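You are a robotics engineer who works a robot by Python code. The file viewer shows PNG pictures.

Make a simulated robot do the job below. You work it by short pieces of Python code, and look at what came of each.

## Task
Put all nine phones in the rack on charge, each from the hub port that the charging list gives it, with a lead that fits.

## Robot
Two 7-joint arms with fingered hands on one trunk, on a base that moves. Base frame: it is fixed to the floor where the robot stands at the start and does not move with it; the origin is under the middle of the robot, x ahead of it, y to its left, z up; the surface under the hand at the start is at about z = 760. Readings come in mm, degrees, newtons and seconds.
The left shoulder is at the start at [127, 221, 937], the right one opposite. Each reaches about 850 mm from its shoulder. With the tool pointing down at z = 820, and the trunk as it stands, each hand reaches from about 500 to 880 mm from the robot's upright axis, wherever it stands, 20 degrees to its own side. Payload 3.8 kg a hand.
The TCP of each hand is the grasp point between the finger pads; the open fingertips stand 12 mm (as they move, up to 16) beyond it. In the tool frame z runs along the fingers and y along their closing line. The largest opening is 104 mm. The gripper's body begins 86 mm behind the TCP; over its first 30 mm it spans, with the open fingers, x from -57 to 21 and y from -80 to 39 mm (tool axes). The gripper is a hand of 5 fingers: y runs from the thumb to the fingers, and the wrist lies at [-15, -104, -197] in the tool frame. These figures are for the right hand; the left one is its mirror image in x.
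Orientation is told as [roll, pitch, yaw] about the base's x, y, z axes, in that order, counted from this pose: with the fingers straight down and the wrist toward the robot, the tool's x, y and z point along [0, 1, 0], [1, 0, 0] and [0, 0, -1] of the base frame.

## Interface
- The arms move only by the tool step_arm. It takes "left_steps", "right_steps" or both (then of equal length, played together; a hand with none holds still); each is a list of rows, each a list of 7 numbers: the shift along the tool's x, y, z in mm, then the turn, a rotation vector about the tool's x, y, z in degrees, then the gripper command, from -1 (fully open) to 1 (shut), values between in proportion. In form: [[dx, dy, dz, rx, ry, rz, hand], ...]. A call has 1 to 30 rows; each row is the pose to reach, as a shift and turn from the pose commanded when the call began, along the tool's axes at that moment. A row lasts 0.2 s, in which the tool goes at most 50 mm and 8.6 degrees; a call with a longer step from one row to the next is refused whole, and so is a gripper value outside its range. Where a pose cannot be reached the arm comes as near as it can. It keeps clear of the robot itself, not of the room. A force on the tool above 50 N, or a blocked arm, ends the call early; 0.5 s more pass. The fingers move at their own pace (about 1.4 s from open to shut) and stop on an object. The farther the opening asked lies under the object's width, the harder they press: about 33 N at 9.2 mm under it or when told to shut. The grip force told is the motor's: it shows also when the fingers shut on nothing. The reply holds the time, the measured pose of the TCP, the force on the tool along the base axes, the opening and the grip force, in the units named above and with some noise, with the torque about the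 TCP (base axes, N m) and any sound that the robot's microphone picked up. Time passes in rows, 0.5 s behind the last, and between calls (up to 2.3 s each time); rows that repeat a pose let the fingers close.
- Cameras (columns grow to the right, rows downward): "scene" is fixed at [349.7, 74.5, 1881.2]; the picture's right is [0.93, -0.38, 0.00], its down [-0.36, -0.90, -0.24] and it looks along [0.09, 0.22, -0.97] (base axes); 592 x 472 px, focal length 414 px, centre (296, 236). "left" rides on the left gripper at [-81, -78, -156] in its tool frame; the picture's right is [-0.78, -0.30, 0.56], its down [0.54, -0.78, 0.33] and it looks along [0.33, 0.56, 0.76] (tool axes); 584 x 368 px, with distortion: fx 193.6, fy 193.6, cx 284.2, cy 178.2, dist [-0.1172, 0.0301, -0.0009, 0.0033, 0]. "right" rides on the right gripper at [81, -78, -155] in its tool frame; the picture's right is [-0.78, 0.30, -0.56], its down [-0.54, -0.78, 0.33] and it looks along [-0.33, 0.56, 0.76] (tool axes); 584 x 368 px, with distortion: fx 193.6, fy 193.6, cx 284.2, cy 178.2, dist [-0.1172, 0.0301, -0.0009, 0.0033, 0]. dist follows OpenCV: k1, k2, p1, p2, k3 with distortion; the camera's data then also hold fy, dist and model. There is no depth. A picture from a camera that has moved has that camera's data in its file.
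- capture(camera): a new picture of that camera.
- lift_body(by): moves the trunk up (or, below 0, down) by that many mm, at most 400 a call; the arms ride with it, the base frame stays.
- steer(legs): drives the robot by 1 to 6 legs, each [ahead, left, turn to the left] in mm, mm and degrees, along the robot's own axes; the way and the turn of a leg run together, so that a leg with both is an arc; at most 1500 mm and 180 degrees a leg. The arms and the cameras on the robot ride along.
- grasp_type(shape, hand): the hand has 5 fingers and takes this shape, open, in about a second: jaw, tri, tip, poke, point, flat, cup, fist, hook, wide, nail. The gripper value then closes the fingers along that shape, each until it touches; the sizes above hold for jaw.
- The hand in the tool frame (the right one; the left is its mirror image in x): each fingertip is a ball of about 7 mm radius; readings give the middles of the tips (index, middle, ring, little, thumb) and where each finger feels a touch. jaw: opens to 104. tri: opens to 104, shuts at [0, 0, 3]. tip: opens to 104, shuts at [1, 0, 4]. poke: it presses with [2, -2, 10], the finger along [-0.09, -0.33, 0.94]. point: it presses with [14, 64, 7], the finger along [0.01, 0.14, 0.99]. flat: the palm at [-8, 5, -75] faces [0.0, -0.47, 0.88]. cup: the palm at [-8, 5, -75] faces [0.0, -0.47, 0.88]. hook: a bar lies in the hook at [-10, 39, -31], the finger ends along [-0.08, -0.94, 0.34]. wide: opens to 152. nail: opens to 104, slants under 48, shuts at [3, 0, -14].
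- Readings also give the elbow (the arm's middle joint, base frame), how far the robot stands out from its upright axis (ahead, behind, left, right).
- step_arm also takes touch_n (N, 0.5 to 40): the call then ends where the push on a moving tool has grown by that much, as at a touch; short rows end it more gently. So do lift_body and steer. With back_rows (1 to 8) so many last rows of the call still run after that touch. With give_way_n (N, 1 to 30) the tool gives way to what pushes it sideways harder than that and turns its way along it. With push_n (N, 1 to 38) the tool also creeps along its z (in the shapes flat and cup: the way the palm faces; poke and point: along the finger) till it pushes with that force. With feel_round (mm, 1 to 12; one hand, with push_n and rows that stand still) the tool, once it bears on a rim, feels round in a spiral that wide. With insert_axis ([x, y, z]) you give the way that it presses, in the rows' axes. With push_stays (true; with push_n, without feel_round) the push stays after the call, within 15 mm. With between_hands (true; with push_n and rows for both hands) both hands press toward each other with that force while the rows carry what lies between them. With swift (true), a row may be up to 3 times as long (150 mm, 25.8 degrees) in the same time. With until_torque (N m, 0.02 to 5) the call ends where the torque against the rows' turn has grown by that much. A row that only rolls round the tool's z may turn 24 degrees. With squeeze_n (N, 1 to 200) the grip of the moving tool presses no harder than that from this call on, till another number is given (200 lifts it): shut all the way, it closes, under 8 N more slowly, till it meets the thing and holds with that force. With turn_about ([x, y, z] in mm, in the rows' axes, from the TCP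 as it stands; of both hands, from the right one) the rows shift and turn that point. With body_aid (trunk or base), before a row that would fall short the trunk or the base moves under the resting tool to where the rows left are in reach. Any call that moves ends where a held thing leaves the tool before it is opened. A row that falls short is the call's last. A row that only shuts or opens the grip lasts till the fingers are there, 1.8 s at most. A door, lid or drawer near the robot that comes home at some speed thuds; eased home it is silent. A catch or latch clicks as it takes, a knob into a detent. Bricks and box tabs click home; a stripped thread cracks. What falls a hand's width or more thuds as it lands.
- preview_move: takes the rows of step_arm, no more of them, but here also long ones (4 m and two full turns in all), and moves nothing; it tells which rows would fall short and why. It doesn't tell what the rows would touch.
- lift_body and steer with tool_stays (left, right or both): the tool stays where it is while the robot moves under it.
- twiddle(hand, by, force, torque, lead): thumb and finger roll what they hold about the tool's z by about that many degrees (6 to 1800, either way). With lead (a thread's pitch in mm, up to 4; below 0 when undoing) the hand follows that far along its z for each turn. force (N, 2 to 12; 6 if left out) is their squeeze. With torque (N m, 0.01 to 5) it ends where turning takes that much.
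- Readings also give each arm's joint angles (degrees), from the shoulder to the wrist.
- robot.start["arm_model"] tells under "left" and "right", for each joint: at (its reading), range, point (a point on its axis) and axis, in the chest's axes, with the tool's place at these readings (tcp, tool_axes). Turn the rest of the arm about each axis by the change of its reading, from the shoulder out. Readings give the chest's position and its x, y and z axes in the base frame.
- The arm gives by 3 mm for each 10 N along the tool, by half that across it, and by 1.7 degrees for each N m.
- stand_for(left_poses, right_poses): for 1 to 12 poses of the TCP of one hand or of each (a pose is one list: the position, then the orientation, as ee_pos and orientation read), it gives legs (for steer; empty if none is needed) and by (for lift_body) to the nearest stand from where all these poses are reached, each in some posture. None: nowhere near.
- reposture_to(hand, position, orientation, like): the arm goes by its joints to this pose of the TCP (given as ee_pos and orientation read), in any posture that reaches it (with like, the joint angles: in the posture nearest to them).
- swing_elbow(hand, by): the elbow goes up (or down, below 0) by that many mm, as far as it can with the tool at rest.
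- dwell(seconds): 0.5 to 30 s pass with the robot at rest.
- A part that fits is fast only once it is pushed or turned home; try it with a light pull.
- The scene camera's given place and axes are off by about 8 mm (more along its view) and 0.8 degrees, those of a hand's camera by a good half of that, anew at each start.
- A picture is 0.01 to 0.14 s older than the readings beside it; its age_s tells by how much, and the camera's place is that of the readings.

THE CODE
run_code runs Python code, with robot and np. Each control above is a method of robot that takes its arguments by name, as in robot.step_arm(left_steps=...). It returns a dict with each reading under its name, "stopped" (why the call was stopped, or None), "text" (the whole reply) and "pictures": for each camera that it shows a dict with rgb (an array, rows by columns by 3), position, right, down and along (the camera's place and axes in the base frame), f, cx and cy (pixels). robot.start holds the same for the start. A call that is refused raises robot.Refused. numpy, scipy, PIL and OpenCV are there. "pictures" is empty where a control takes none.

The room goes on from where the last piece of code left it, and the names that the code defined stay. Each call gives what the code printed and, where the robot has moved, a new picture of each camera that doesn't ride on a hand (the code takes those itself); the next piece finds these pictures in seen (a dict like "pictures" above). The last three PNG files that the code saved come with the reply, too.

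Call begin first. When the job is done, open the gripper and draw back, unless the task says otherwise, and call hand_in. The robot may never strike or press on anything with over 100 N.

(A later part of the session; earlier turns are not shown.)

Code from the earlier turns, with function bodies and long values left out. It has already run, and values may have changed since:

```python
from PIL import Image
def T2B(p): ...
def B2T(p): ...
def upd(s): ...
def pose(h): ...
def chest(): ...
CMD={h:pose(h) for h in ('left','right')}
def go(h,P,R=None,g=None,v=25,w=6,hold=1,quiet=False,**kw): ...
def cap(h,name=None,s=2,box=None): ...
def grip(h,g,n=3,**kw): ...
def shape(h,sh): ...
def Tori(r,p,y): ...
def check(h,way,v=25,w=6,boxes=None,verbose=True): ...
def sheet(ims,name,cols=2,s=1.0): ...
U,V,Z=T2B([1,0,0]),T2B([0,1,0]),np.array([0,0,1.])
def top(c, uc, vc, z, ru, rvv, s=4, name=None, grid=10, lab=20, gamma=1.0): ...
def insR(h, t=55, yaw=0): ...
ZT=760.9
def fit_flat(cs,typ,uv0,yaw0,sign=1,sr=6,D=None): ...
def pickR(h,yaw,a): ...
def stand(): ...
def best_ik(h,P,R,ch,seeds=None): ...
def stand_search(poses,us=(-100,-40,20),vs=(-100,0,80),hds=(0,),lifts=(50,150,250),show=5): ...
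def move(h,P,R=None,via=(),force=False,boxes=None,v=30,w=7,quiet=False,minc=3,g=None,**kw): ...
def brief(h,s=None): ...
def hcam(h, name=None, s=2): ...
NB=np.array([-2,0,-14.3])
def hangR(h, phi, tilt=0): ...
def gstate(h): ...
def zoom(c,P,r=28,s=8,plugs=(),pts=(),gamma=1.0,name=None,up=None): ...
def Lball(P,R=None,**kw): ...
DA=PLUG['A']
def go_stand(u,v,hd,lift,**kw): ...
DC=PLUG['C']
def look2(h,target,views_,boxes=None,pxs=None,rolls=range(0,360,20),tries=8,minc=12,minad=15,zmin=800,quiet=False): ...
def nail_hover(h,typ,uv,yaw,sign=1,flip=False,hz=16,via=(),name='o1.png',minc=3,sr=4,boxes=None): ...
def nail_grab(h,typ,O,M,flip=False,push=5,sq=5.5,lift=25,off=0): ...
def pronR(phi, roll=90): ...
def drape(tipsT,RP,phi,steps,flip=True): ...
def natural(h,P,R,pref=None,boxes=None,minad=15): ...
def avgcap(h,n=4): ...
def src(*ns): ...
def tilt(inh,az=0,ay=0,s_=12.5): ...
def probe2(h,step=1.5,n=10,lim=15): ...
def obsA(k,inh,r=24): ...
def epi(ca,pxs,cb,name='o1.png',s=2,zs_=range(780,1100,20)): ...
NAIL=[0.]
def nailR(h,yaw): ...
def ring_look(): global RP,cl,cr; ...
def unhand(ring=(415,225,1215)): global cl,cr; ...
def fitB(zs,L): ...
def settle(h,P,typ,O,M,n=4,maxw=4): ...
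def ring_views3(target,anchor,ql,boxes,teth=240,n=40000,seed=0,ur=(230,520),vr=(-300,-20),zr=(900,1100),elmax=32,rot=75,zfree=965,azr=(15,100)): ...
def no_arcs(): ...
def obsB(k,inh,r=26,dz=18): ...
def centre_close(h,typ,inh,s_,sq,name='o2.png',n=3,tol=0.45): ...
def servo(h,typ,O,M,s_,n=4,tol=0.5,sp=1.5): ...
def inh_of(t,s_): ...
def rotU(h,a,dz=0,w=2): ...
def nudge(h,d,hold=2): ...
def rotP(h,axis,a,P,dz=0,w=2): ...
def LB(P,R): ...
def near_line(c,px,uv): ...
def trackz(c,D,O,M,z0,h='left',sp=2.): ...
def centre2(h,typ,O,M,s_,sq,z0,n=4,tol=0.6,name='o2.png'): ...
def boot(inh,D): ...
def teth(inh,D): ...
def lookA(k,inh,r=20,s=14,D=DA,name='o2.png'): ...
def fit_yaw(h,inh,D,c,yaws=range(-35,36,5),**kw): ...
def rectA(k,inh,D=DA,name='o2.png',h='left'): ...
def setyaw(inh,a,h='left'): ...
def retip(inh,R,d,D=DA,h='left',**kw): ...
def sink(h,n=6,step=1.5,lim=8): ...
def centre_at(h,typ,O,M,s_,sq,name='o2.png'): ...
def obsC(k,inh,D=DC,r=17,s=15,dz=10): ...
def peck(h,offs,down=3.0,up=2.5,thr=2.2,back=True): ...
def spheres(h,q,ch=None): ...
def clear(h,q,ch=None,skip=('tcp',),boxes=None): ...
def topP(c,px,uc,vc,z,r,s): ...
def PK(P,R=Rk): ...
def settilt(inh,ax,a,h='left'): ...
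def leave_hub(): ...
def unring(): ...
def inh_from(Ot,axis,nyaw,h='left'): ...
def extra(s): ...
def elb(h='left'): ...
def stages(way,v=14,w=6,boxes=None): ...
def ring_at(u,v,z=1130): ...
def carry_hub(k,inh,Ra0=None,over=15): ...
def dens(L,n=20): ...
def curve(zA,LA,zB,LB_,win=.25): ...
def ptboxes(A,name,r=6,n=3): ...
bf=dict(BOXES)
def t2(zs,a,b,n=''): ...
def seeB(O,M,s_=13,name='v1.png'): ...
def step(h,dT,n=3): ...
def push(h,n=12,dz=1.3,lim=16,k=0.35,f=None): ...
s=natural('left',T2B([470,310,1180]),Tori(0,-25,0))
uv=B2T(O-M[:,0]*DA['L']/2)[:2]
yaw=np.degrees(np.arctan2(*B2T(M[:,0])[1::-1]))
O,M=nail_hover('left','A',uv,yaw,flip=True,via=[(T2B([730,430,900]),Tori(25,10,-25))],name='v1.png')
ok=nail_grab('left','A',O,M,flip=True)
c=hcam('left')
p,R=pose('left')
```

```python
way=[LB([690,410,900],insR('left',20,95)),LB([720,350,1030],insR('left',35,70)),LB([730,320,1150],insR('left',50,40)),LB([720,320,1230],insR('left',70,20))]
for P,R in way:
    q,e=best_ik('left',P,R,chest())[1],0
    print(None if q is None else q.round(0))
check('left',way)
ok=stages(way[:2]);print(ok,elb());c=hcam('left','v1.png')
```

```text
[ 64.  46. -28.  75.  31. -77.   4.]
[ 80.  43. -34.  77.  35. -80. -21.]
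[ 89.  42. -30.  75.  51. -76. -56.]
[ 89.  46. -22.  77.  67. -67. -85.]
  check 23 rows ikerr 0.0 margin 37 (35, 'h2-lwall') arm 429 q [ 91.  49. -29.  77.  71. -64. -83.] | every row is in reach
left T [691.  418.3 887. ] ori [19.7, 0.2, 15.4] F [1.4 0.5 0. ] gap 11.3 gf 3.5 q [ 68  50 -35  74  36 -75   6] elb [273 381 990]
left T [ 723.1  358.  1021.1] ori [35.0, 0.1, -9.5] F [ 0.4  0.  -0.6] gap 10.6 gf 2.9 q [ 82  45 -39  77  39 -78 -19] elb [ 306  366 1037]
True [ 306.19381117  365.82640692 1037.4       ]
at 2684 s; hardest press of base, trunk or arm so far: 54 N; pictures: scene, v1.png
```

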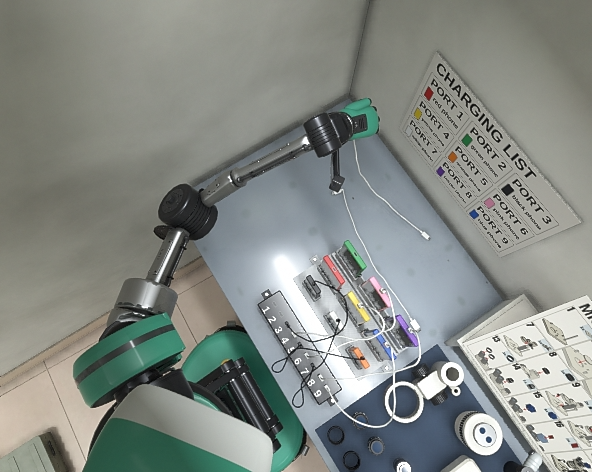

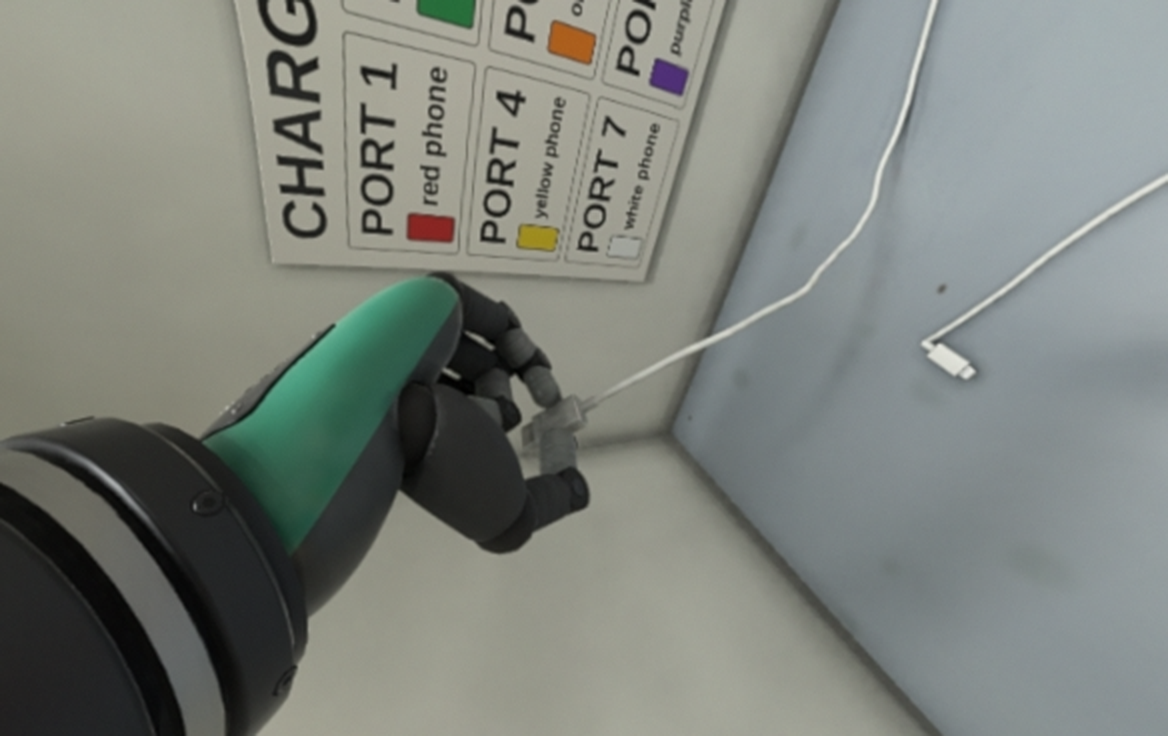

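```python
ok=stages(way[2:]+[LB([640,380,1250],insR('left',70,20))]);print(ok,elb())
NAIL[0]=0
poses=[('left',*LB([480,440,ZT+8],nailR('left',270))),('left',*LB([610,430,ZT+8],pickR('left',270,-10))),('left',*LB([480,440,1230],insR('left',70,20))),('left',*LB([520,280,1000],insR('left',45,50)))]
out=stand_search(poses,us=(-98,-60,-20),vs=(-56,),lifts=(150,200,250),show=6)
upd(robot.dwell(seconds=1));c=hcam('right','v1.png')
```

```text
left T [ 740.2  329.4 1142.2] ori [49.9, 0.0, -39.3] F [ 0.  -0.3  0.5] gap 10.5 gf 3.1 q [ 92  45 -35  75  54 -74 -54] elb [ 316  362 1072]
left T [ 733.4  325.2 1229. ] ori [69.6, 0.1, -59.4] F [-0.  -0.7  0.4] gap 10.5 gf 3.0 q [ 91  48 -27  76  70 -66 -84] elb [ 302  376 1074]
left T [ 654.2  387.3 1247.7] ori [69.7, 0.1, -59.4] F [-0.9 -1.2 -0.3] gap 10.5 gf 3.7 q [ 87  62 -20  84  81 -70 -85] elb [ 242  422 1072]
True [ 242.27055407  421.50788679 1072.4       ]
  stand (-98, -56, 0, 150) 14 [([27, 52, -8, 75, 58, -52, -9], (22, 'thumb-table')), ([75, 30, -39, 18, 53, -42, -24], (23, 'thumb-table')), ([59, 69, 0, 87, 89, -67, -94], (14, 'wrist-lwall')), ([52, 56, -27, 108, 39, -69, -24], (85, 'elbow-lwall'))]
  stand (-60, -56, 0, 150) 14 [([14, 57, -2, 84, 60, -50, -5], (22, 'thumb-table')), ([55, 39, -24, 49, 41, -52, -12], (23, 'thumb-table')), ([39, 75, 17, 94, 96, -64, -92], (14, 'wrist-lwall')), ([45, 62, -22, 117, 41, -70, -19], (67, 'elbow-lwall'))]
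  stand (-60, -56, 0, 200) 14 [([17, 51, -8, 74, 59, -45, -11], (22, 'thumb-table')), ([60, 30, -26, 26, 43, -40, -23], (23, 'thumb-table')), ([22, 71, 24, 97, 95, -59, -96], (14, 'wrist-lwall')), ([37, 61, -26, 113, 35, -63, -18], (72, 'elbow-lwall'))]
  stand (-20, -56, 0, 150) 14 [([-2, 61, 8, 93, 63, -47, -2], (22, 'thumb-table')), ([43, 46, -20, 65, 42, -54, -6], (23, 'thumb-table')), ([25, 72, 36, 100, 95, -70, -91], (14, 'wrist-lwall')), ([35, 71, -15, 125, 44, -68, -14], (47, 'elbow-lwall'))]
  stand (-20, -56, 0, 200) 14 [([4, 56, -1, 83, 61, -42, -7], (22, 'thumb-table')), ([44, 40, -23, 52, 42, -46, -11], (23, 'thumb-table')), ([11, 67, 40, 103, 94, -65, -94], (14, 'wrist-lwall')), ([37, 74, -31, 122, 37, -58, -6], (43, 'elbow-lwall'))]
  stand (-20, -56, 0, 250) 14 [([9, 50, -8, 72, 61, -38, -14], (22, 'thumb-table')), ([51, 30, -25, 26, 46, -35, -25], (23, 'thumb-table')), ([-4, 66, 42, 104, 96, -56, -99], (14, 'wrist-lwall')), ([22, 64, -24, 117, 29, -56, -11], (63, 'elbow-lwall'))]
at 2694 s; hardest press of base, trunk or arm so far: 54 N; pictures: scene, v1.png
```

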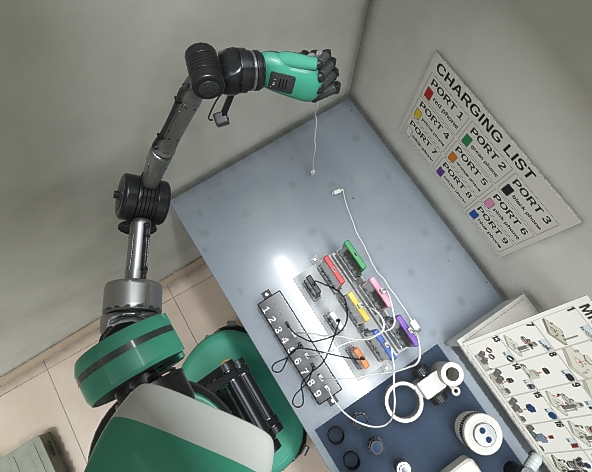

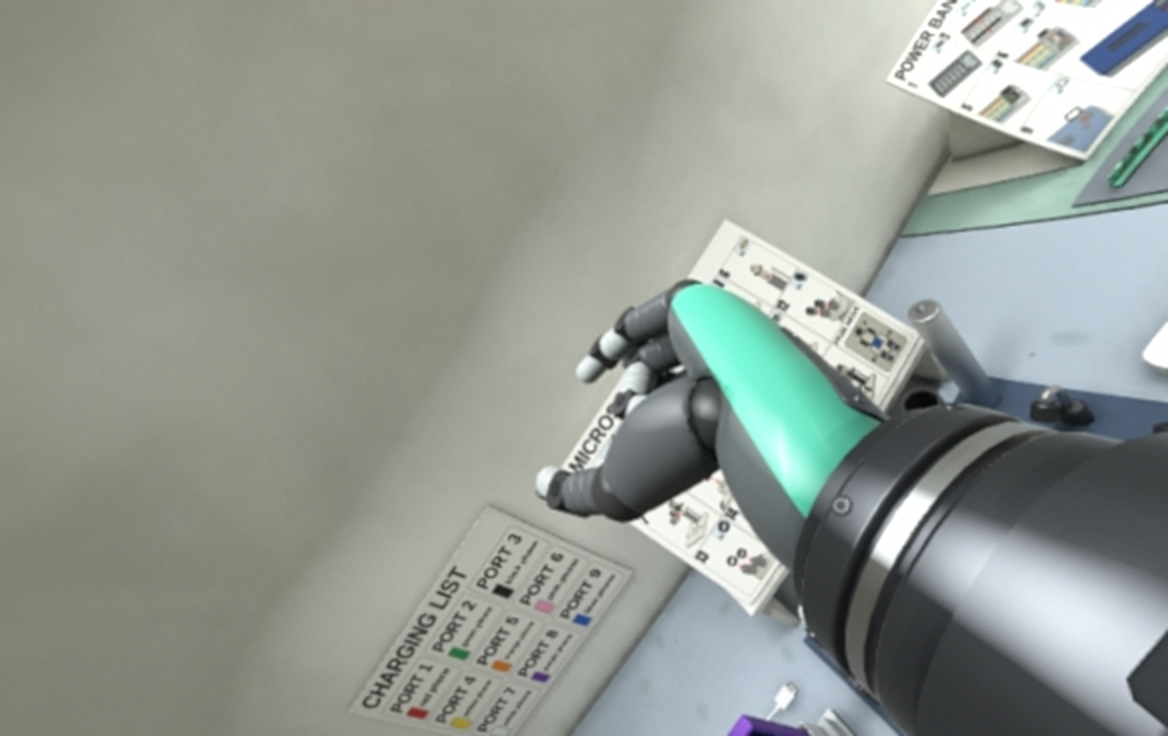

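```python
print(go_stand(-60,-56,0,170));print(stand(),elb());brief('left')
ok=stages([LB([500,420,1250],insR('left',70,45))]);print(ok,elb())
upd(robot.dwell(seconds=3));c=avgcap('left',2);cS=cap('scene');p,R=pose('left');b=p+R@NB;print(B2T(b).round(0))
Pq=np.r_[b[:2],b[2]-420];zs=[zoom(c,Pq,90,3,gamma=.8),zoom(cS,Pq,90,3)];sheet(zs,'v1.png')
```

```text
stand now [-59.7 -55.2   0.  169. ] [637.0, 376.0, 523.0, 338.0] [-33.3, -62.3, 1145.9]
True
[-59.69465685 -55.20059133   0.04500794 169.        ] [ 168.87798082  399.20922784 1115.        ]
left T [ 571.5  382.3 1294.8] ori [69.8, 0.0, -59.6] F [-0.5  0.6 -0.2] gap 10.5 gf 3.6 q [ 81  54 -13  82  74 -74 -88] elb [ 169  399 1115]
left T [ 508.4  430.2 1248. ] ori [70.1, 0.3, -34.2] F [-0.  -0.6 -0.4] gap 10.5 gf 2.7 q [ 56  70  -4 106  55 -68 -56] elb [  88  440 1094]
True [  87.96358621  440.03839321 1093.5       ]
[ 498.  420. 1251.]
at 2703 s; hardest press of base, trunk or arm so far: 54 N; pictures: scene, v1.png
```

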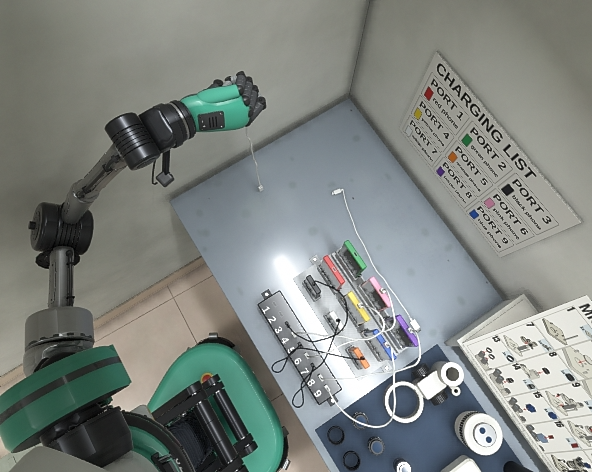

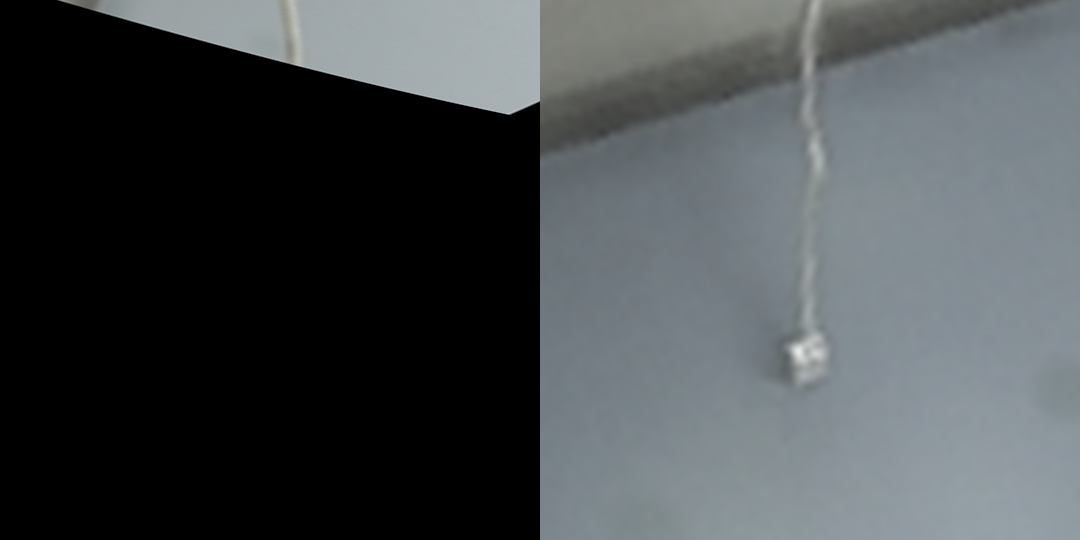

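```python
ok=stages([LB([500,410,1212],insR('left',68,45)),LB([498,360,1180],insR('left',62,50)),LB([500,290,1110],insR('left',55,55))],v=10);print(ok,elb())
upd(robot.dwell(seconds=1));c=hcam('left','v2.png');cS=cap('scene');top(cS,520,350,ZT,150,150,s=2.5,grid=50,lab=50,name='v1.png')
```

```text
left T [ 508.   420.2 1210.8] ori [68.2, -0.2, -34.4] F [-0.1 -0.2  0.5] gap 10.5 gf 2.8 q [ 44  71   2 110  54 -65 -52] elb [  69  443 1082]
left T [ 506.2  371.3 1174.8] ori [61.7, 0.0, -29.4] F [-1.1  0.7  0. ] gap 10.5 gf 2.8 q [ 51  66  -8 115  46 -75 -38] elb [  98  431 1072]
left T [ 506.3  299.6 1102.1] ori [54.8, 0.2, -24.4] F [-0.4  0.5 -0.4] gap 10.5 gf 2.6 q [ 52  57 -19 121  33 -84 -23] elb [ 125  405 1041]
True [ 125.23207028  405.16275566 1041.1       ]
at 2710 s; hardest press of base, trunk or arm so far: 54 N; pictures: scene, v2.png, v1.png
```

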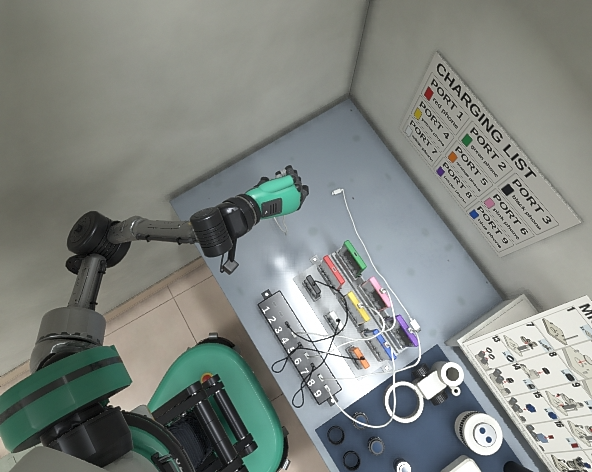

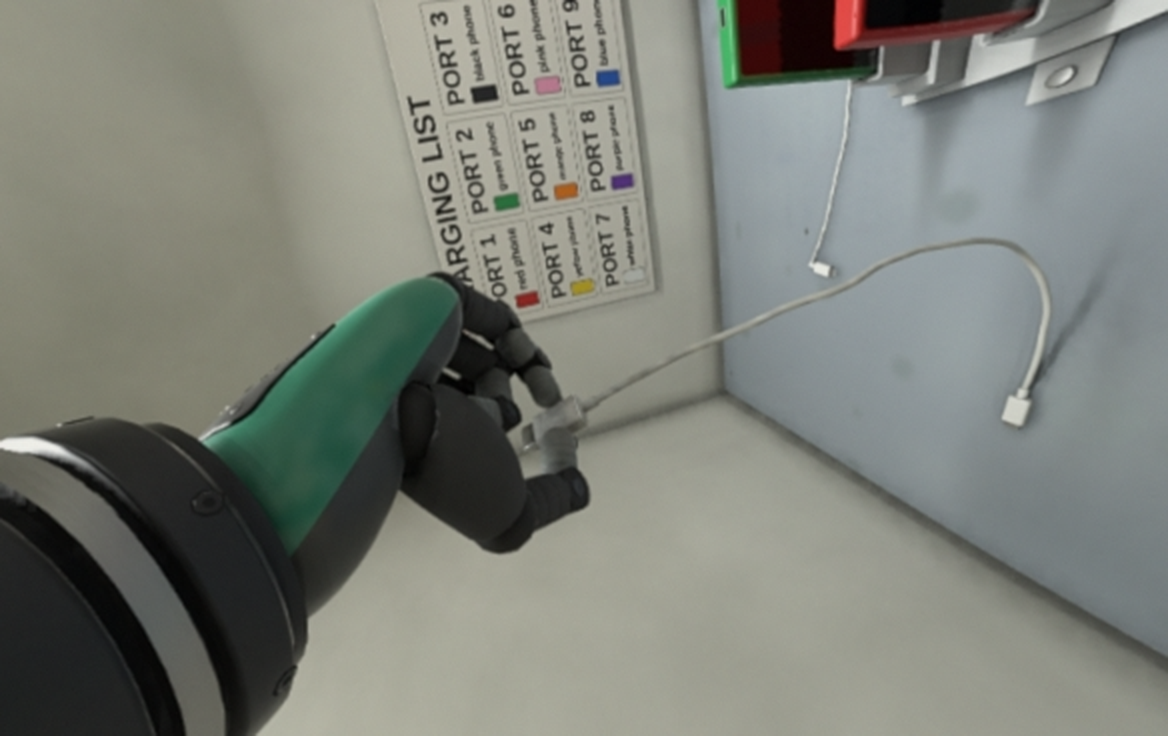

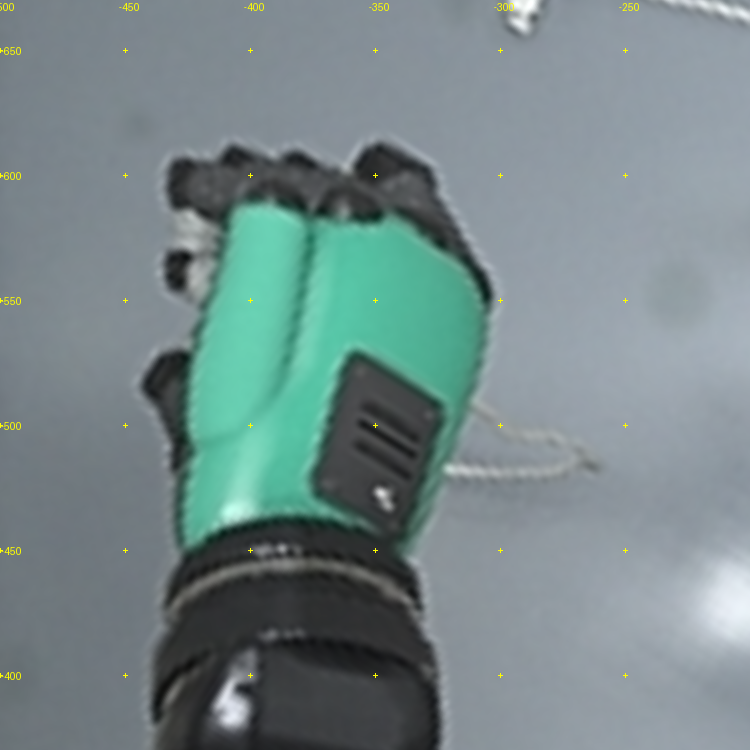

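```python
way=[LB([545,320,1000],insR('left',42,70)),LB([600,370,890],insR('left',25,90)),LB([630,400,800],insR('left',10,105))]
check('left',way)
ok=stages(way,v=10);print(ok,elb())
upd(robot.dwell(seconds=1));c=hcam('left','v2.png');top(c,560,340,ZT,150,150,s=2.5,grid=50,lab=50,name='v1.png')
```

```text
check 15 rows ikerr 0.0 margin 25 (55, 'thumb-table') arm 384 q [ 58.  29. -19.  46.  19. -57.   8.] | every row is in reach
left T [548.8 330.5 988.3] ori [42.2, 0.4, -9.5] F [0.3 0.8 0.3] gap 10.5 gf 2.8 q [ 48  49 -24 105  23 -81 -12] elb [ 140  378 1003]
left T [598.8 376.8 875.2] ori [24.9, 0.2, 10.4] F [-0.8  0.2 -0.9] gap 10.5 gf 2.7 q [ 51  37 -23  75  18 -72   0] elb [177 334 984]
left T [628.2 404.2 787. ] ori [10.1, 0.2, 25.4] F [0.8 0.1 0. ] gap 10.5 gf 3.5 q [ 58  29 -19  46  18 -58   8] elb [209 299 998]
True [209.36698747 298.85017075 997.6       ]
at 2720 s; hardest press of base, trunk or arm so far: 54 N; pictures: scene, v2.png, v1.png
```

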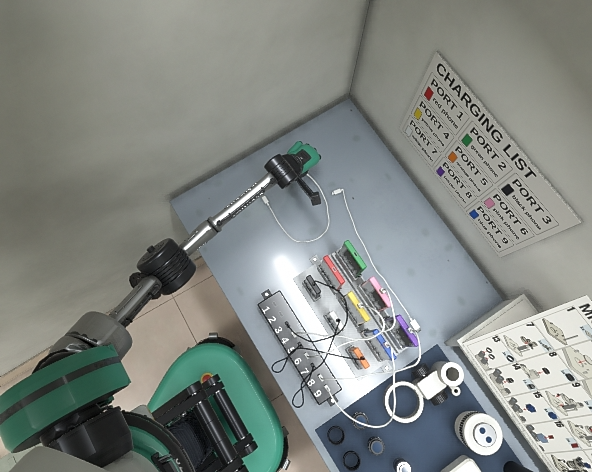

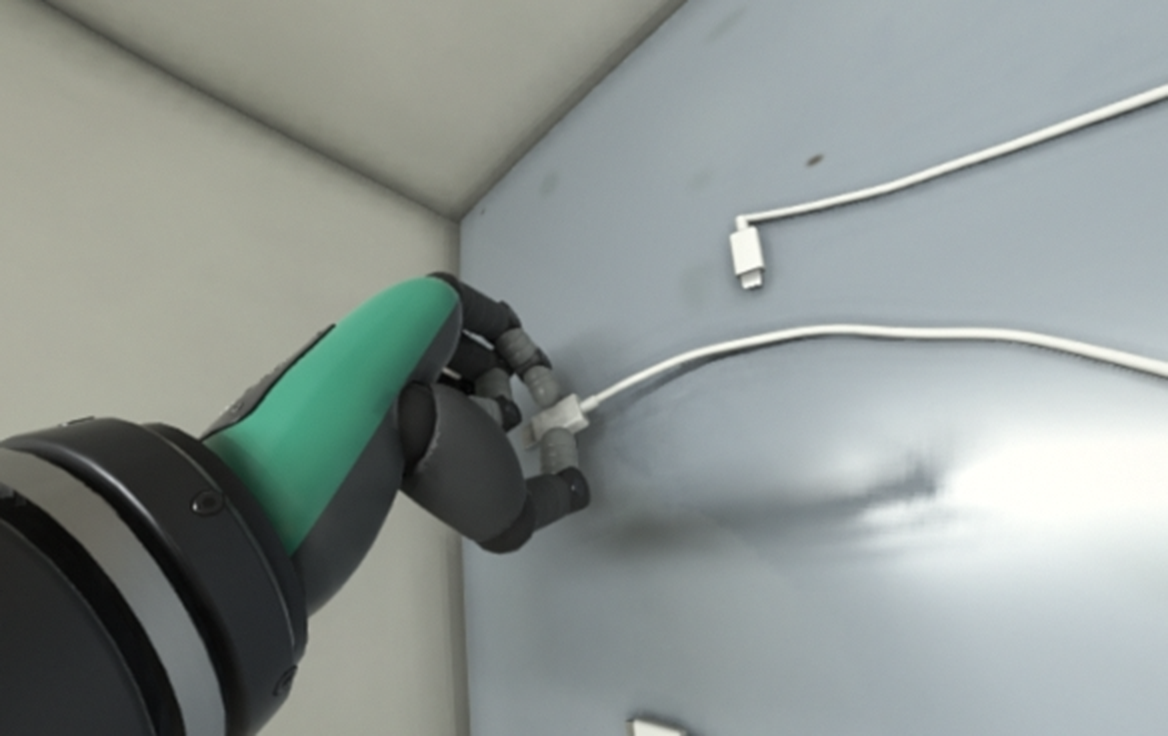

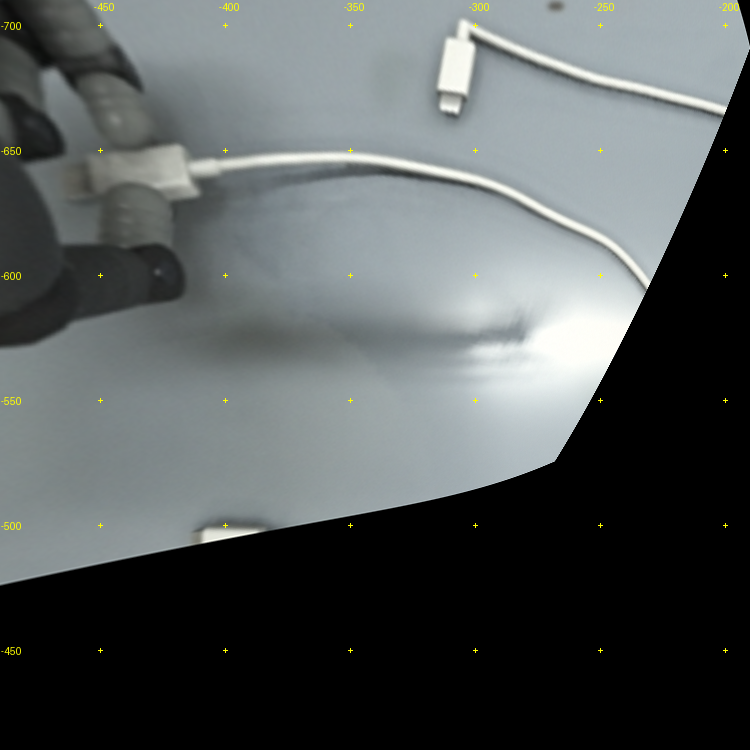

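```python
go('left',CMD['left'][0]-Z*22,v=6,quiet=True);go('left',CMD['left'][0]-Z*14,v=1.5,touch_n=2)
grip('left',0.45,3);go('left',CMD['left'][0]+Z*50,v=10,quiet=True)
R=nailR('left',270);s=move('left',T2B([480,420,830])-R@NB,R)
c=hcam('left','v2.png');top(c,494,390,ZT+3,45,60,s=6,name='v1.png');print(elb())
```

```text
>> stopped in row 9 (left hand): touch
left T [629.5 406.  758. ] ori [10.1, 0.2, 25.3] F [-0.9 -0.3  1.2] gap 9.2 gf 3.0 q [ 59  27 -19  40  18 -52   7] elb [216 289 992]
left T [479.9 419.4 814.1] ori [0.1, -3.3, 10.8] F [ 0.  -0.4 -0.6] gap 28.7 gf 0.1 q [ 15  48   8  91  50 -62  -5] elb [ 43 385 952]
[ 43.2415245 384.7627458 952.       ]
at 2728 s; hardest press of base, trunk or arm so far: 54 N; pictures: scene, v2.png, v1.png
```

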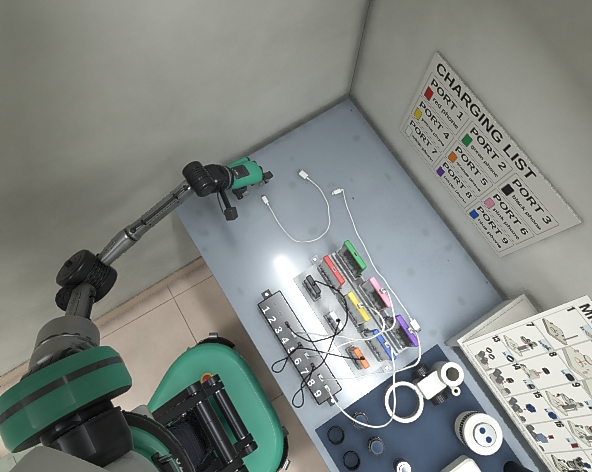

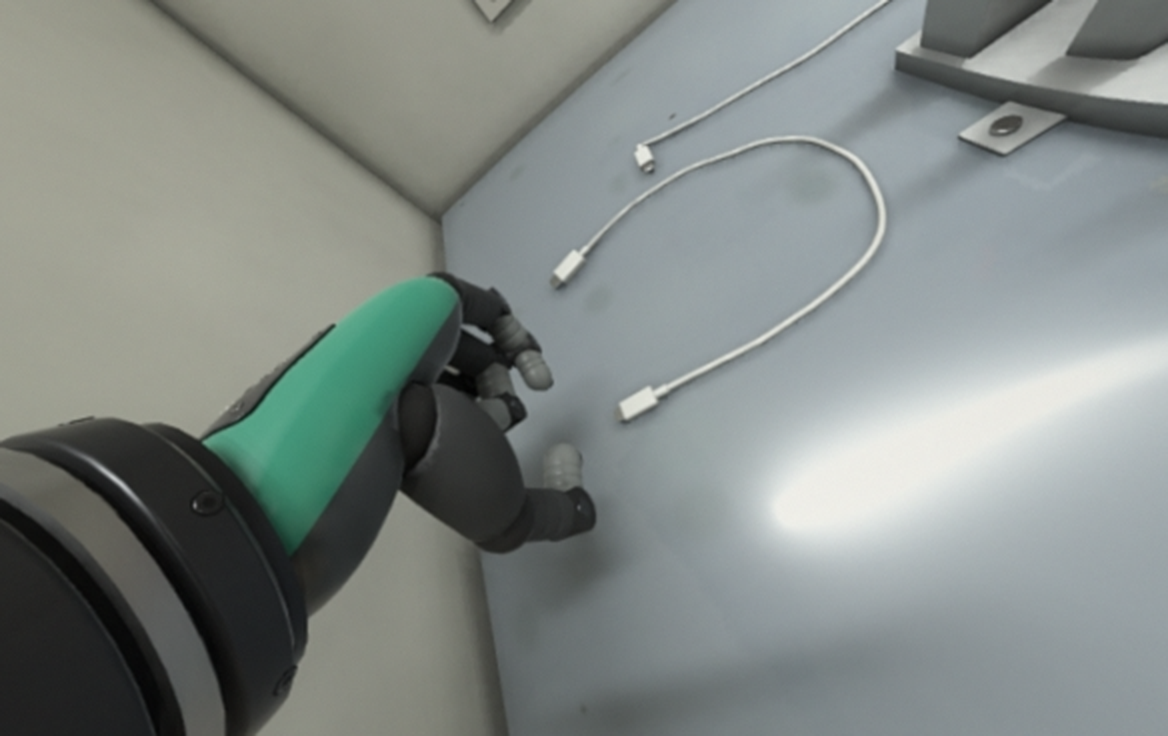

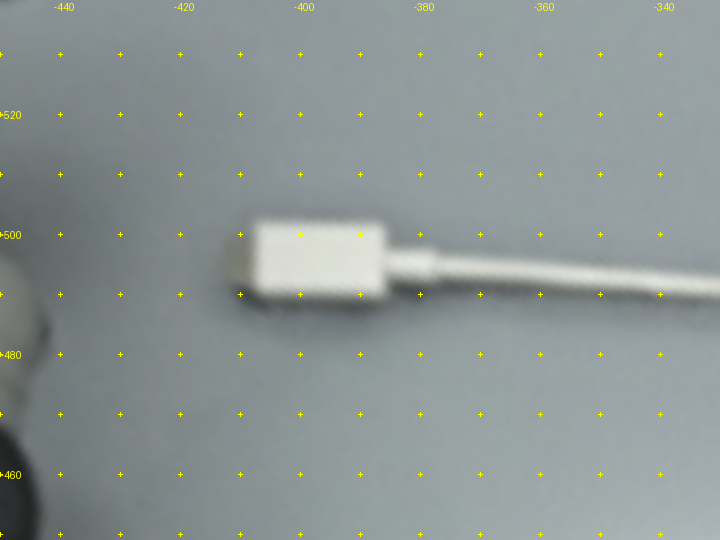

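```python
O,M=nail_hover('left','C',(495.5,396),89,flip=True,name='v1.png')
if O is not None and np.linalg.norm(B2T(O-M[:,0]*DC['L']/2)[:2]-[495.5,396])<3.5:
    ok=nail_grab('left','C',O,M,flip=True);print(ok,elb())
    c=hcam('left');p,R=pose('left');zoom(c,p+R@NB,35,8,gamma=.8,name='v2.png')
```

```text
left T [482.5 407.8 772.4] ori [0.1, -2.8, 9.5] F [-0.4  1.  -0.1] gap 22.3 gf 0.0 q [ 14  45   5  88  49 -58  -7] elb [ 43 373 941]
  fit C centre [495.2 394.7] yaw 90.0 score 4.19
   left t 2736.7 gap 7.3 gf 4.7 tips [[-4.3, 8.7, -13.6], [-4.0, -13.5, -15.4]] left_touch: [[-3.7, 4.5, -10.6], -, -, -, [-2.4, -9.1, -10.6]]
   left t 2738.7 gap 5.7 gf 3.2 tips [[-4.4, 7.8, -13.8], [-3.1, -12.4, -14.9]] left_touch: [[-1.9, 2.8, -11.3], -, -, -, [-0.3, -8.0, -9.3]]
True [ 58.41465522 370.05131814 939.9       ]
at 2739 s; hardest press of base, trunk or arm so far: 54 N; pictures: scene, v1.png, v2.png
```

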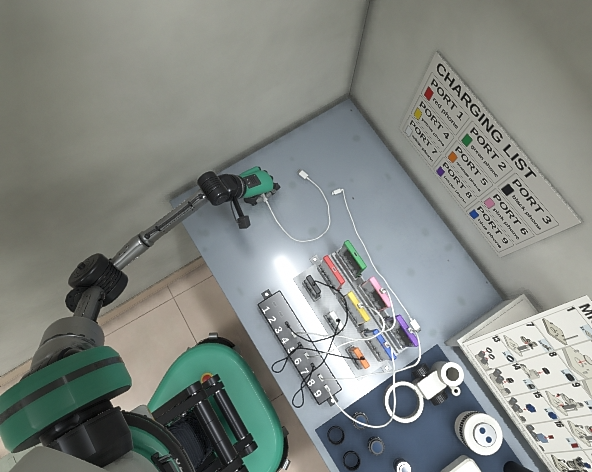

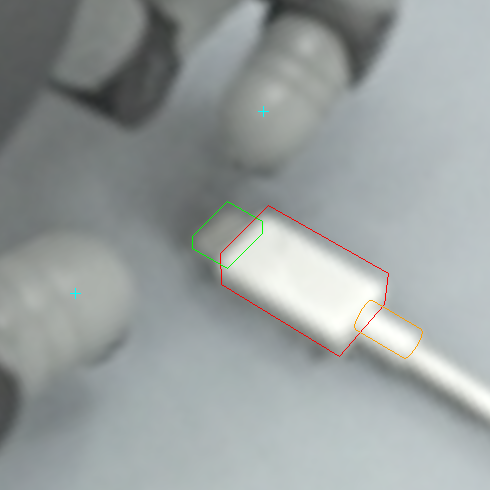

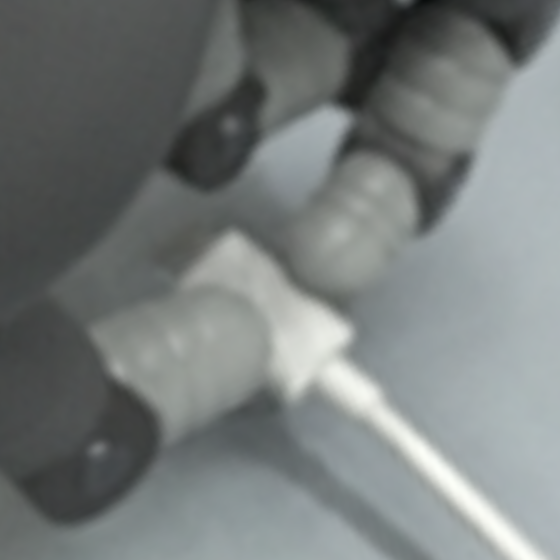

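```python
way=[LB([520,370,900],insR('left',18,80)),LB([550,350,1030],insR('left',35,60)),LB([570,350,1150],insR('left',50,40)),LB([560,340,1240],insR('left',70,20))]
check('left',way)
ok=stages(way);print(ok,elb())
if ok:
    print(go_stand(-98,-56,0,250));print(stand(),elb());brief('left');brief('right');gstate('left')
    print(B2T(pronR(10).T).round(2),B2T(CMD['left'][1].T).round(2))
```

```text
check 22 rows ikerr 0.0 margin 37 (65, 'thumb-table') arm 409 q [ 65.  54.  -8.  93.  71. -68. -82.] | every row is in reach
left T [522.1 375.6 886.9] ori [18.0, 0.0, 1.1] F [-0.1  0.   0. ] gap 5.8 gf 3.4 q [ 33  49  -9  96  37 -74  -5] elb [101 383 974]
left T [ 554.2  359.  1018.9] ori [34.9, -0.1, -19.3] F [-0.7 -0.2  0.9] gap 5.8 gf 2.8 q [ 50  51 -15  98  42 -78 -27] elb [ 137  389 1018]
left T [ 578.6  357.5 1141.1] ori [50.1, -0.1, -39.3] F [-0.1  0.  -0.1] gap 5.8 gf 3.4 q [ 64  52 -15  93  54 -76 -54] elb [ 160  394 1060]
left T [ 572.   344.5 1236. ] ori [70.0, 0.1, -59.2] F [-0.1  0.1 -0.4] gap 5.8 gf 3.5 q [ 65  54  -8  94  70 -68 -82] elb [ 153  399 1068]
True [ 153.36757609  398.93111762 1067.6       ]
  stand now [-101.3  -55.5    0.   250. ] [637.0, 392.0, 518.0, 338.0] [-96.4, -74.3, 1228.5]
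True
[-101.32587474  -55.48290246    0.04446578  250.        ] [ 103.03688949  390.76643843 1158.8       ]
left T [ 535.5  343.6 1317.5] ori [70.0, 0.1, -59.2] F [ 0.2 -0.2  0.8] gap 5.8 gf 3.3 q [ 64  52 -12  89  69 -66 -84] elb [ 103  391 1159]
right T [ 429.5 -296.9 1423.3] ori [89.8, 0.0, -44.2] F [ 0.5 -0.7 -0.3] gap 51.5 gf 0.0 q [ 61 -12  14 126  -4 -92  72] elb [ 190 -223 1095]
   left t 2750.9 gap 5.8 gf 3.3 tips [[-4.4, 7.8, -13.8], [-3.1, -12.4, -14.9]] left_touch: [[-2.3, 3.4, -11.3], -, -, -, [-0.8, -8.2, -7.7]]
[[-0.    0.    1.  ]
 [ 0.17 -0.98  0.  ]
 [ 0.98  0.17  0.  ]] [[ 0.32  0.12  0.94]
 [ 0.35 -0.94 -0.  ]
 [ 0.88  0.33 -0.34]]
at 2751 s; hardest press of base, trunk or arm so far: 54 N; pictures: scene
```

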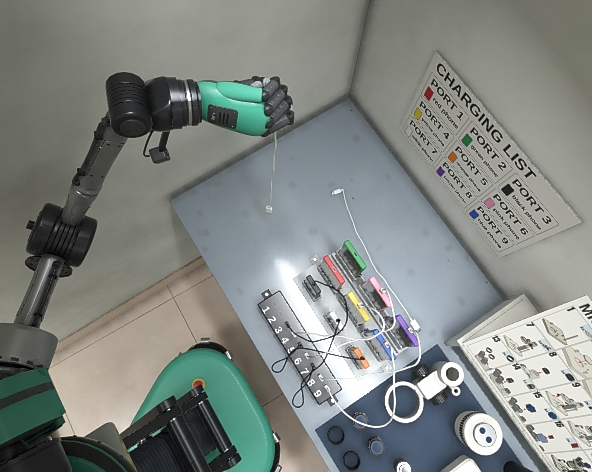

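```python
Lball([474,230,1290],pronR(10),v=14)
RP=hangR('right',60)
s=move('right',T2B([420,-100,1220]),RP,boxes=bf);print(elb('right'))
```

```text
left T [ 487.1  234.5 1291.5] ori [89.9, 0.2, -69.6] F [ 1.   0.9 -0.2] gap 5.8 gf 3.7 q [ 34  52   0 116  67 -44 -88] elb [  48  395 1090]
right T [ 422.3  -98.7 1219.1] ori [89.9, 0.0, -19.6] F [ 0.3 -0.3 -1.3] gap 51.7 gf 0.1 q [ 21  13 -16 132  13 -53  99] elb [  44 -333  960]
[  43.92872677 -332.57436306  960.        ]
at 2759 s; hardest press of base, trunk or arm so far: 54 N; pictures: scene
```

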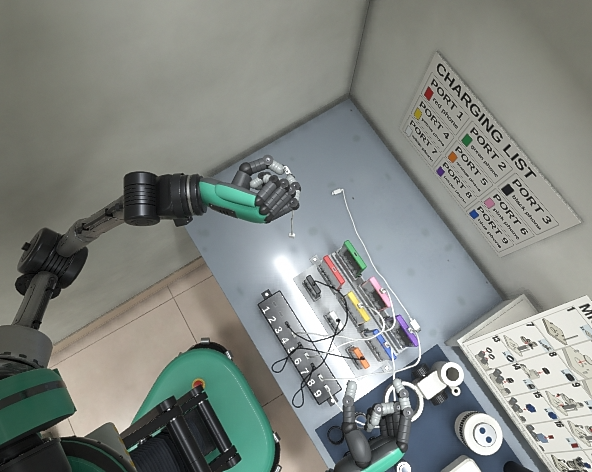

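```python
ring_look();sheet([Image.open('o1.png')],'v1.png',1)
```

```text
right T [ 441.1  170.4 1131.1] ori [90.0, 0.1, -19.3] F [0.1 0.4 0.5] gap 66.1 gf 0.0 q [ 41  -4 -58  93 -35 -49 148] elb [ 122 -228 1009]
at 2765 s; hardest press of base, trunk or arm so far: 54 N; pictures: scene, o1.png, v1.png
```

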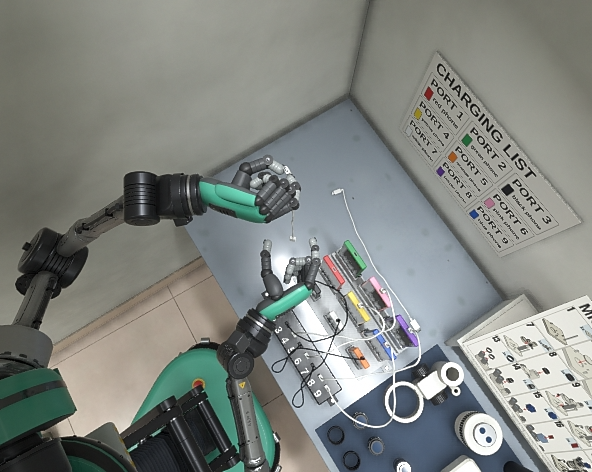

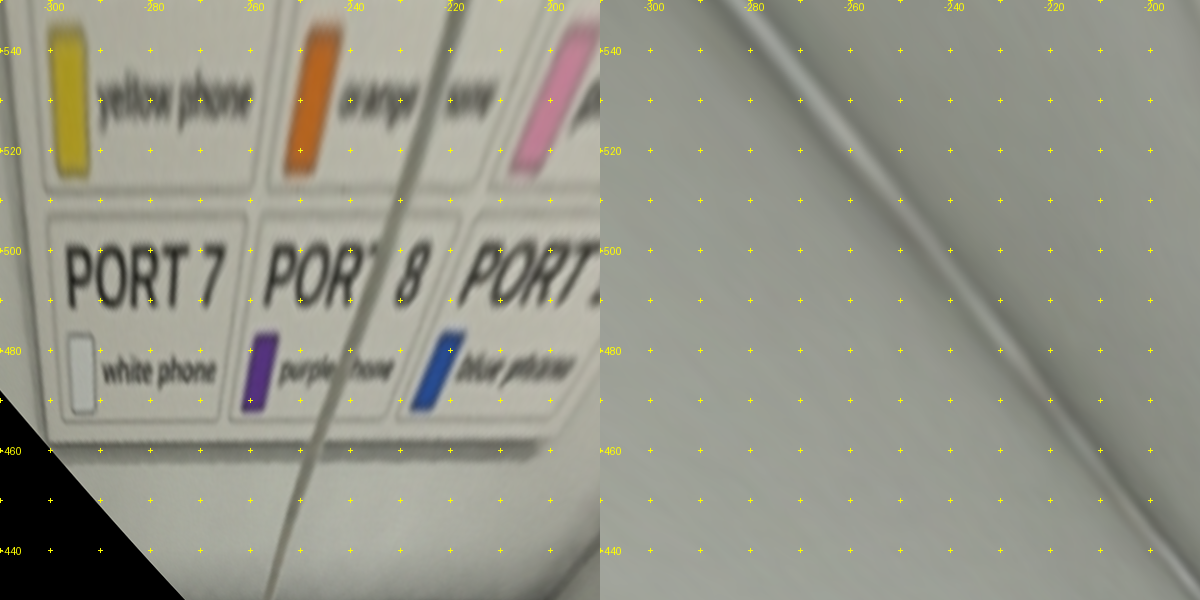

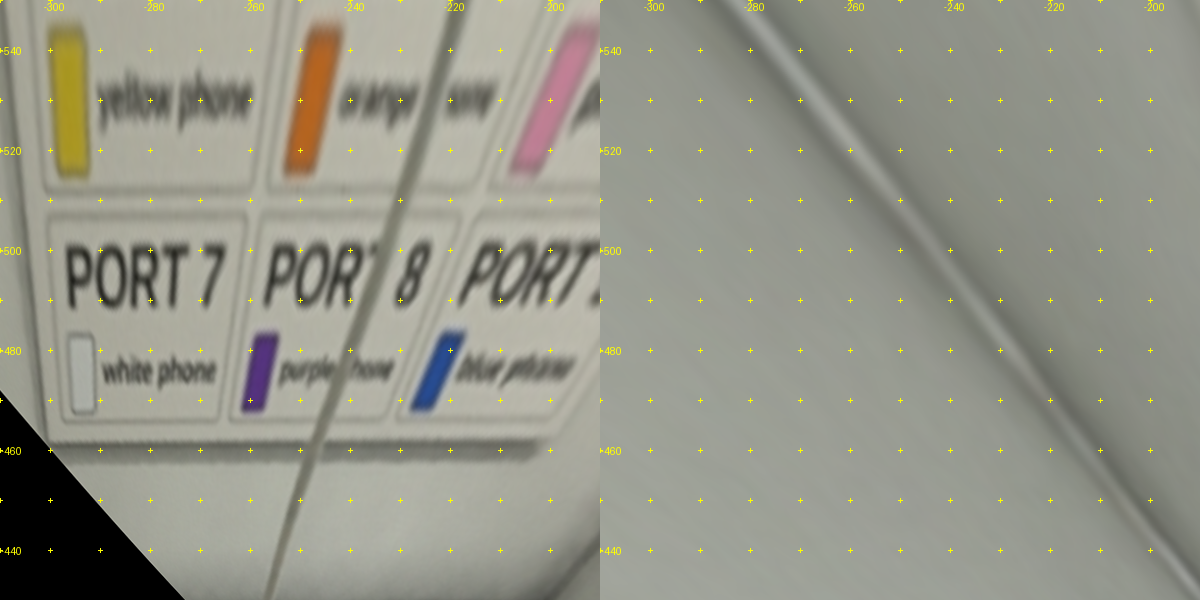

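```python
ok=ring_at(490,236);print(ok)
cl=hcam('left');p,R=pose('right');sheet([Image.open('o1.png'),zoom(cl,p-R[:,2]*10,50,5,up=R[:,1])],'v1.png')
```

```text
right T [ 501.2  250.7 1130.7] ori [90.1, -0.1, -19.5] F [-0.4  0.7 -0.2] gap 66.1 gf 0.0 q [ 63 -17 -71  59 -34 -46 171] elb [ 172 -166 1098]
   right t 2771.0 gap 0.0 gf 3.0 tips [[2.0, 4.4, 3.6], [0.8, -6.6, 3.0]] None
True
at 2771 s; hardest press of base, trunk or arm so far: 54 N; pictures: scene, o1.png, v1.png
```

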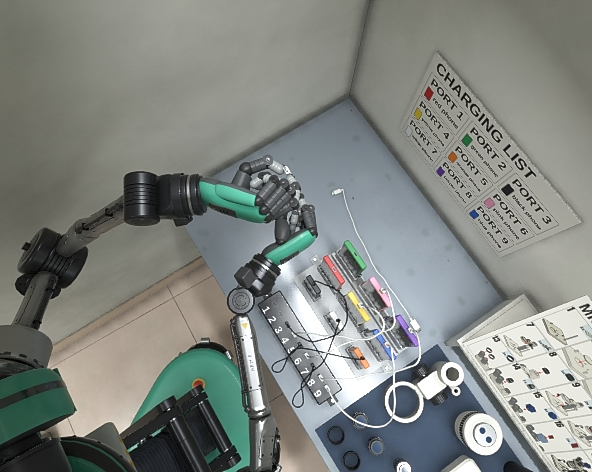

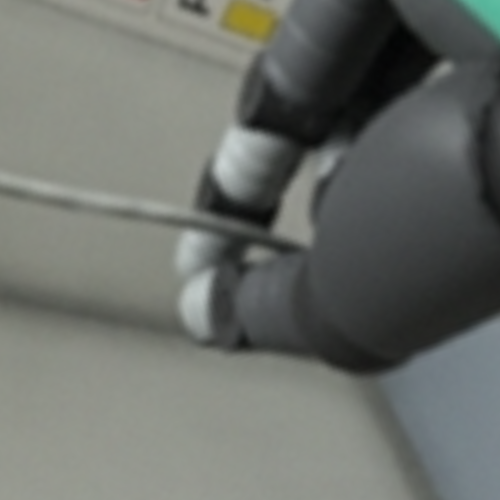

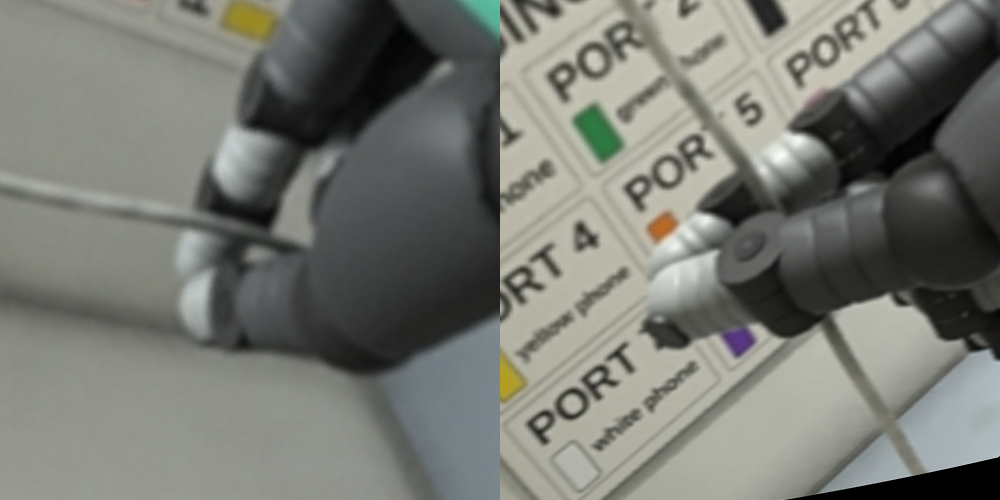

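```python
ok=drape([460,180,1140],RP,-30,[(60,125,60),(115,50,15),(110,-40,-30),(42,-100,-75)]);print(ok);gstate('left')
c=hcam('left','v1.png')
```

```text
left T [ 503.1  226.7 1266.4] ori [90.2, -30.0, -109.8] F [-0.2 -0.2 -0.1] gap 5.8 gf 3.7 q [  44   34    7   81  123  -70 -124] elb [ 108  332 1060]
right T [ 459.6  181.  1139.8] ori [90.0, -0.1, -19.5] F [-0.1  0.3 -0.7] gap 0.0 gf 2.9 q [ 60   0 -73  88 -27 -56 165] elb [ 181 -251 1075]
  hands apart 141 max 157
left T [ 531.8  275.2 1189.6] ori [90.0, -74.9, -109.7] F [ 0.3 -0.3  0.5] gap 5.8 gf 3.5 q [  33   24   15   75  133  -56 -108] elb [  85  292 1005]
right T [ 459.9  180.9 1139.8] ori [90.1, -0.1, -19.5] F [ 0.3 -0.1 -0.6] gap 0.0 gf 3.1 q [ 60   0 -73  88 -27 -56 165] elb [ 181 -249 1073]
  hands apart 129 max 136
left T [ 527.8  270.7 1097.2] ori [-89.8, -60.2, 70.3] F [0.  0.2 0.3] gap 5.8 gf 2.9 q [ 17  12  16  86 140 -31 -86] elb [ 28 235 955]
right T [ 459.8  180.8 1139.8] ori [90.1, -0.1, -19.5] F [ 0.6 -1.1  0.4] gap 0.0 gf 3.8 q [ 60   0 -73  88 -27 -56 165] elb [ 181 -249 1073]
  hands apart 120 max 123
left T [ 493.1  210.3 1036.4] ori [-89.7, -15.2, 70.5] F [ 0.8 -1.1 -0.1] gap 5.8 gf 3.4 q [  1  11   3 107 144   9 -56] elb [-49 221 941]
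right T [ 459.6  180.9 1139.7] ori [90.0, -0.1, -19.5] F [ 0.8 -0.5  0.6] gap 0.0 gf 3.8 q [ 60   0 -73  88 -27 -56 165] elb [ 180 -251 1071]
  hands apart 113 max 114
True
   left t 2779.2 gap 5.8 gf 3.4 tips [[-4.4, 7.8, -13.8], [-3.1, -12.4, -14.9]] left_touch: [[-2.8, 2.2, -9.8], -, -, -, [-1.1, -8.0, -8.2]]
at 2779 s; hardest press of base, trunk or arm so far: 54 N; pictures: scene, v1.png
```

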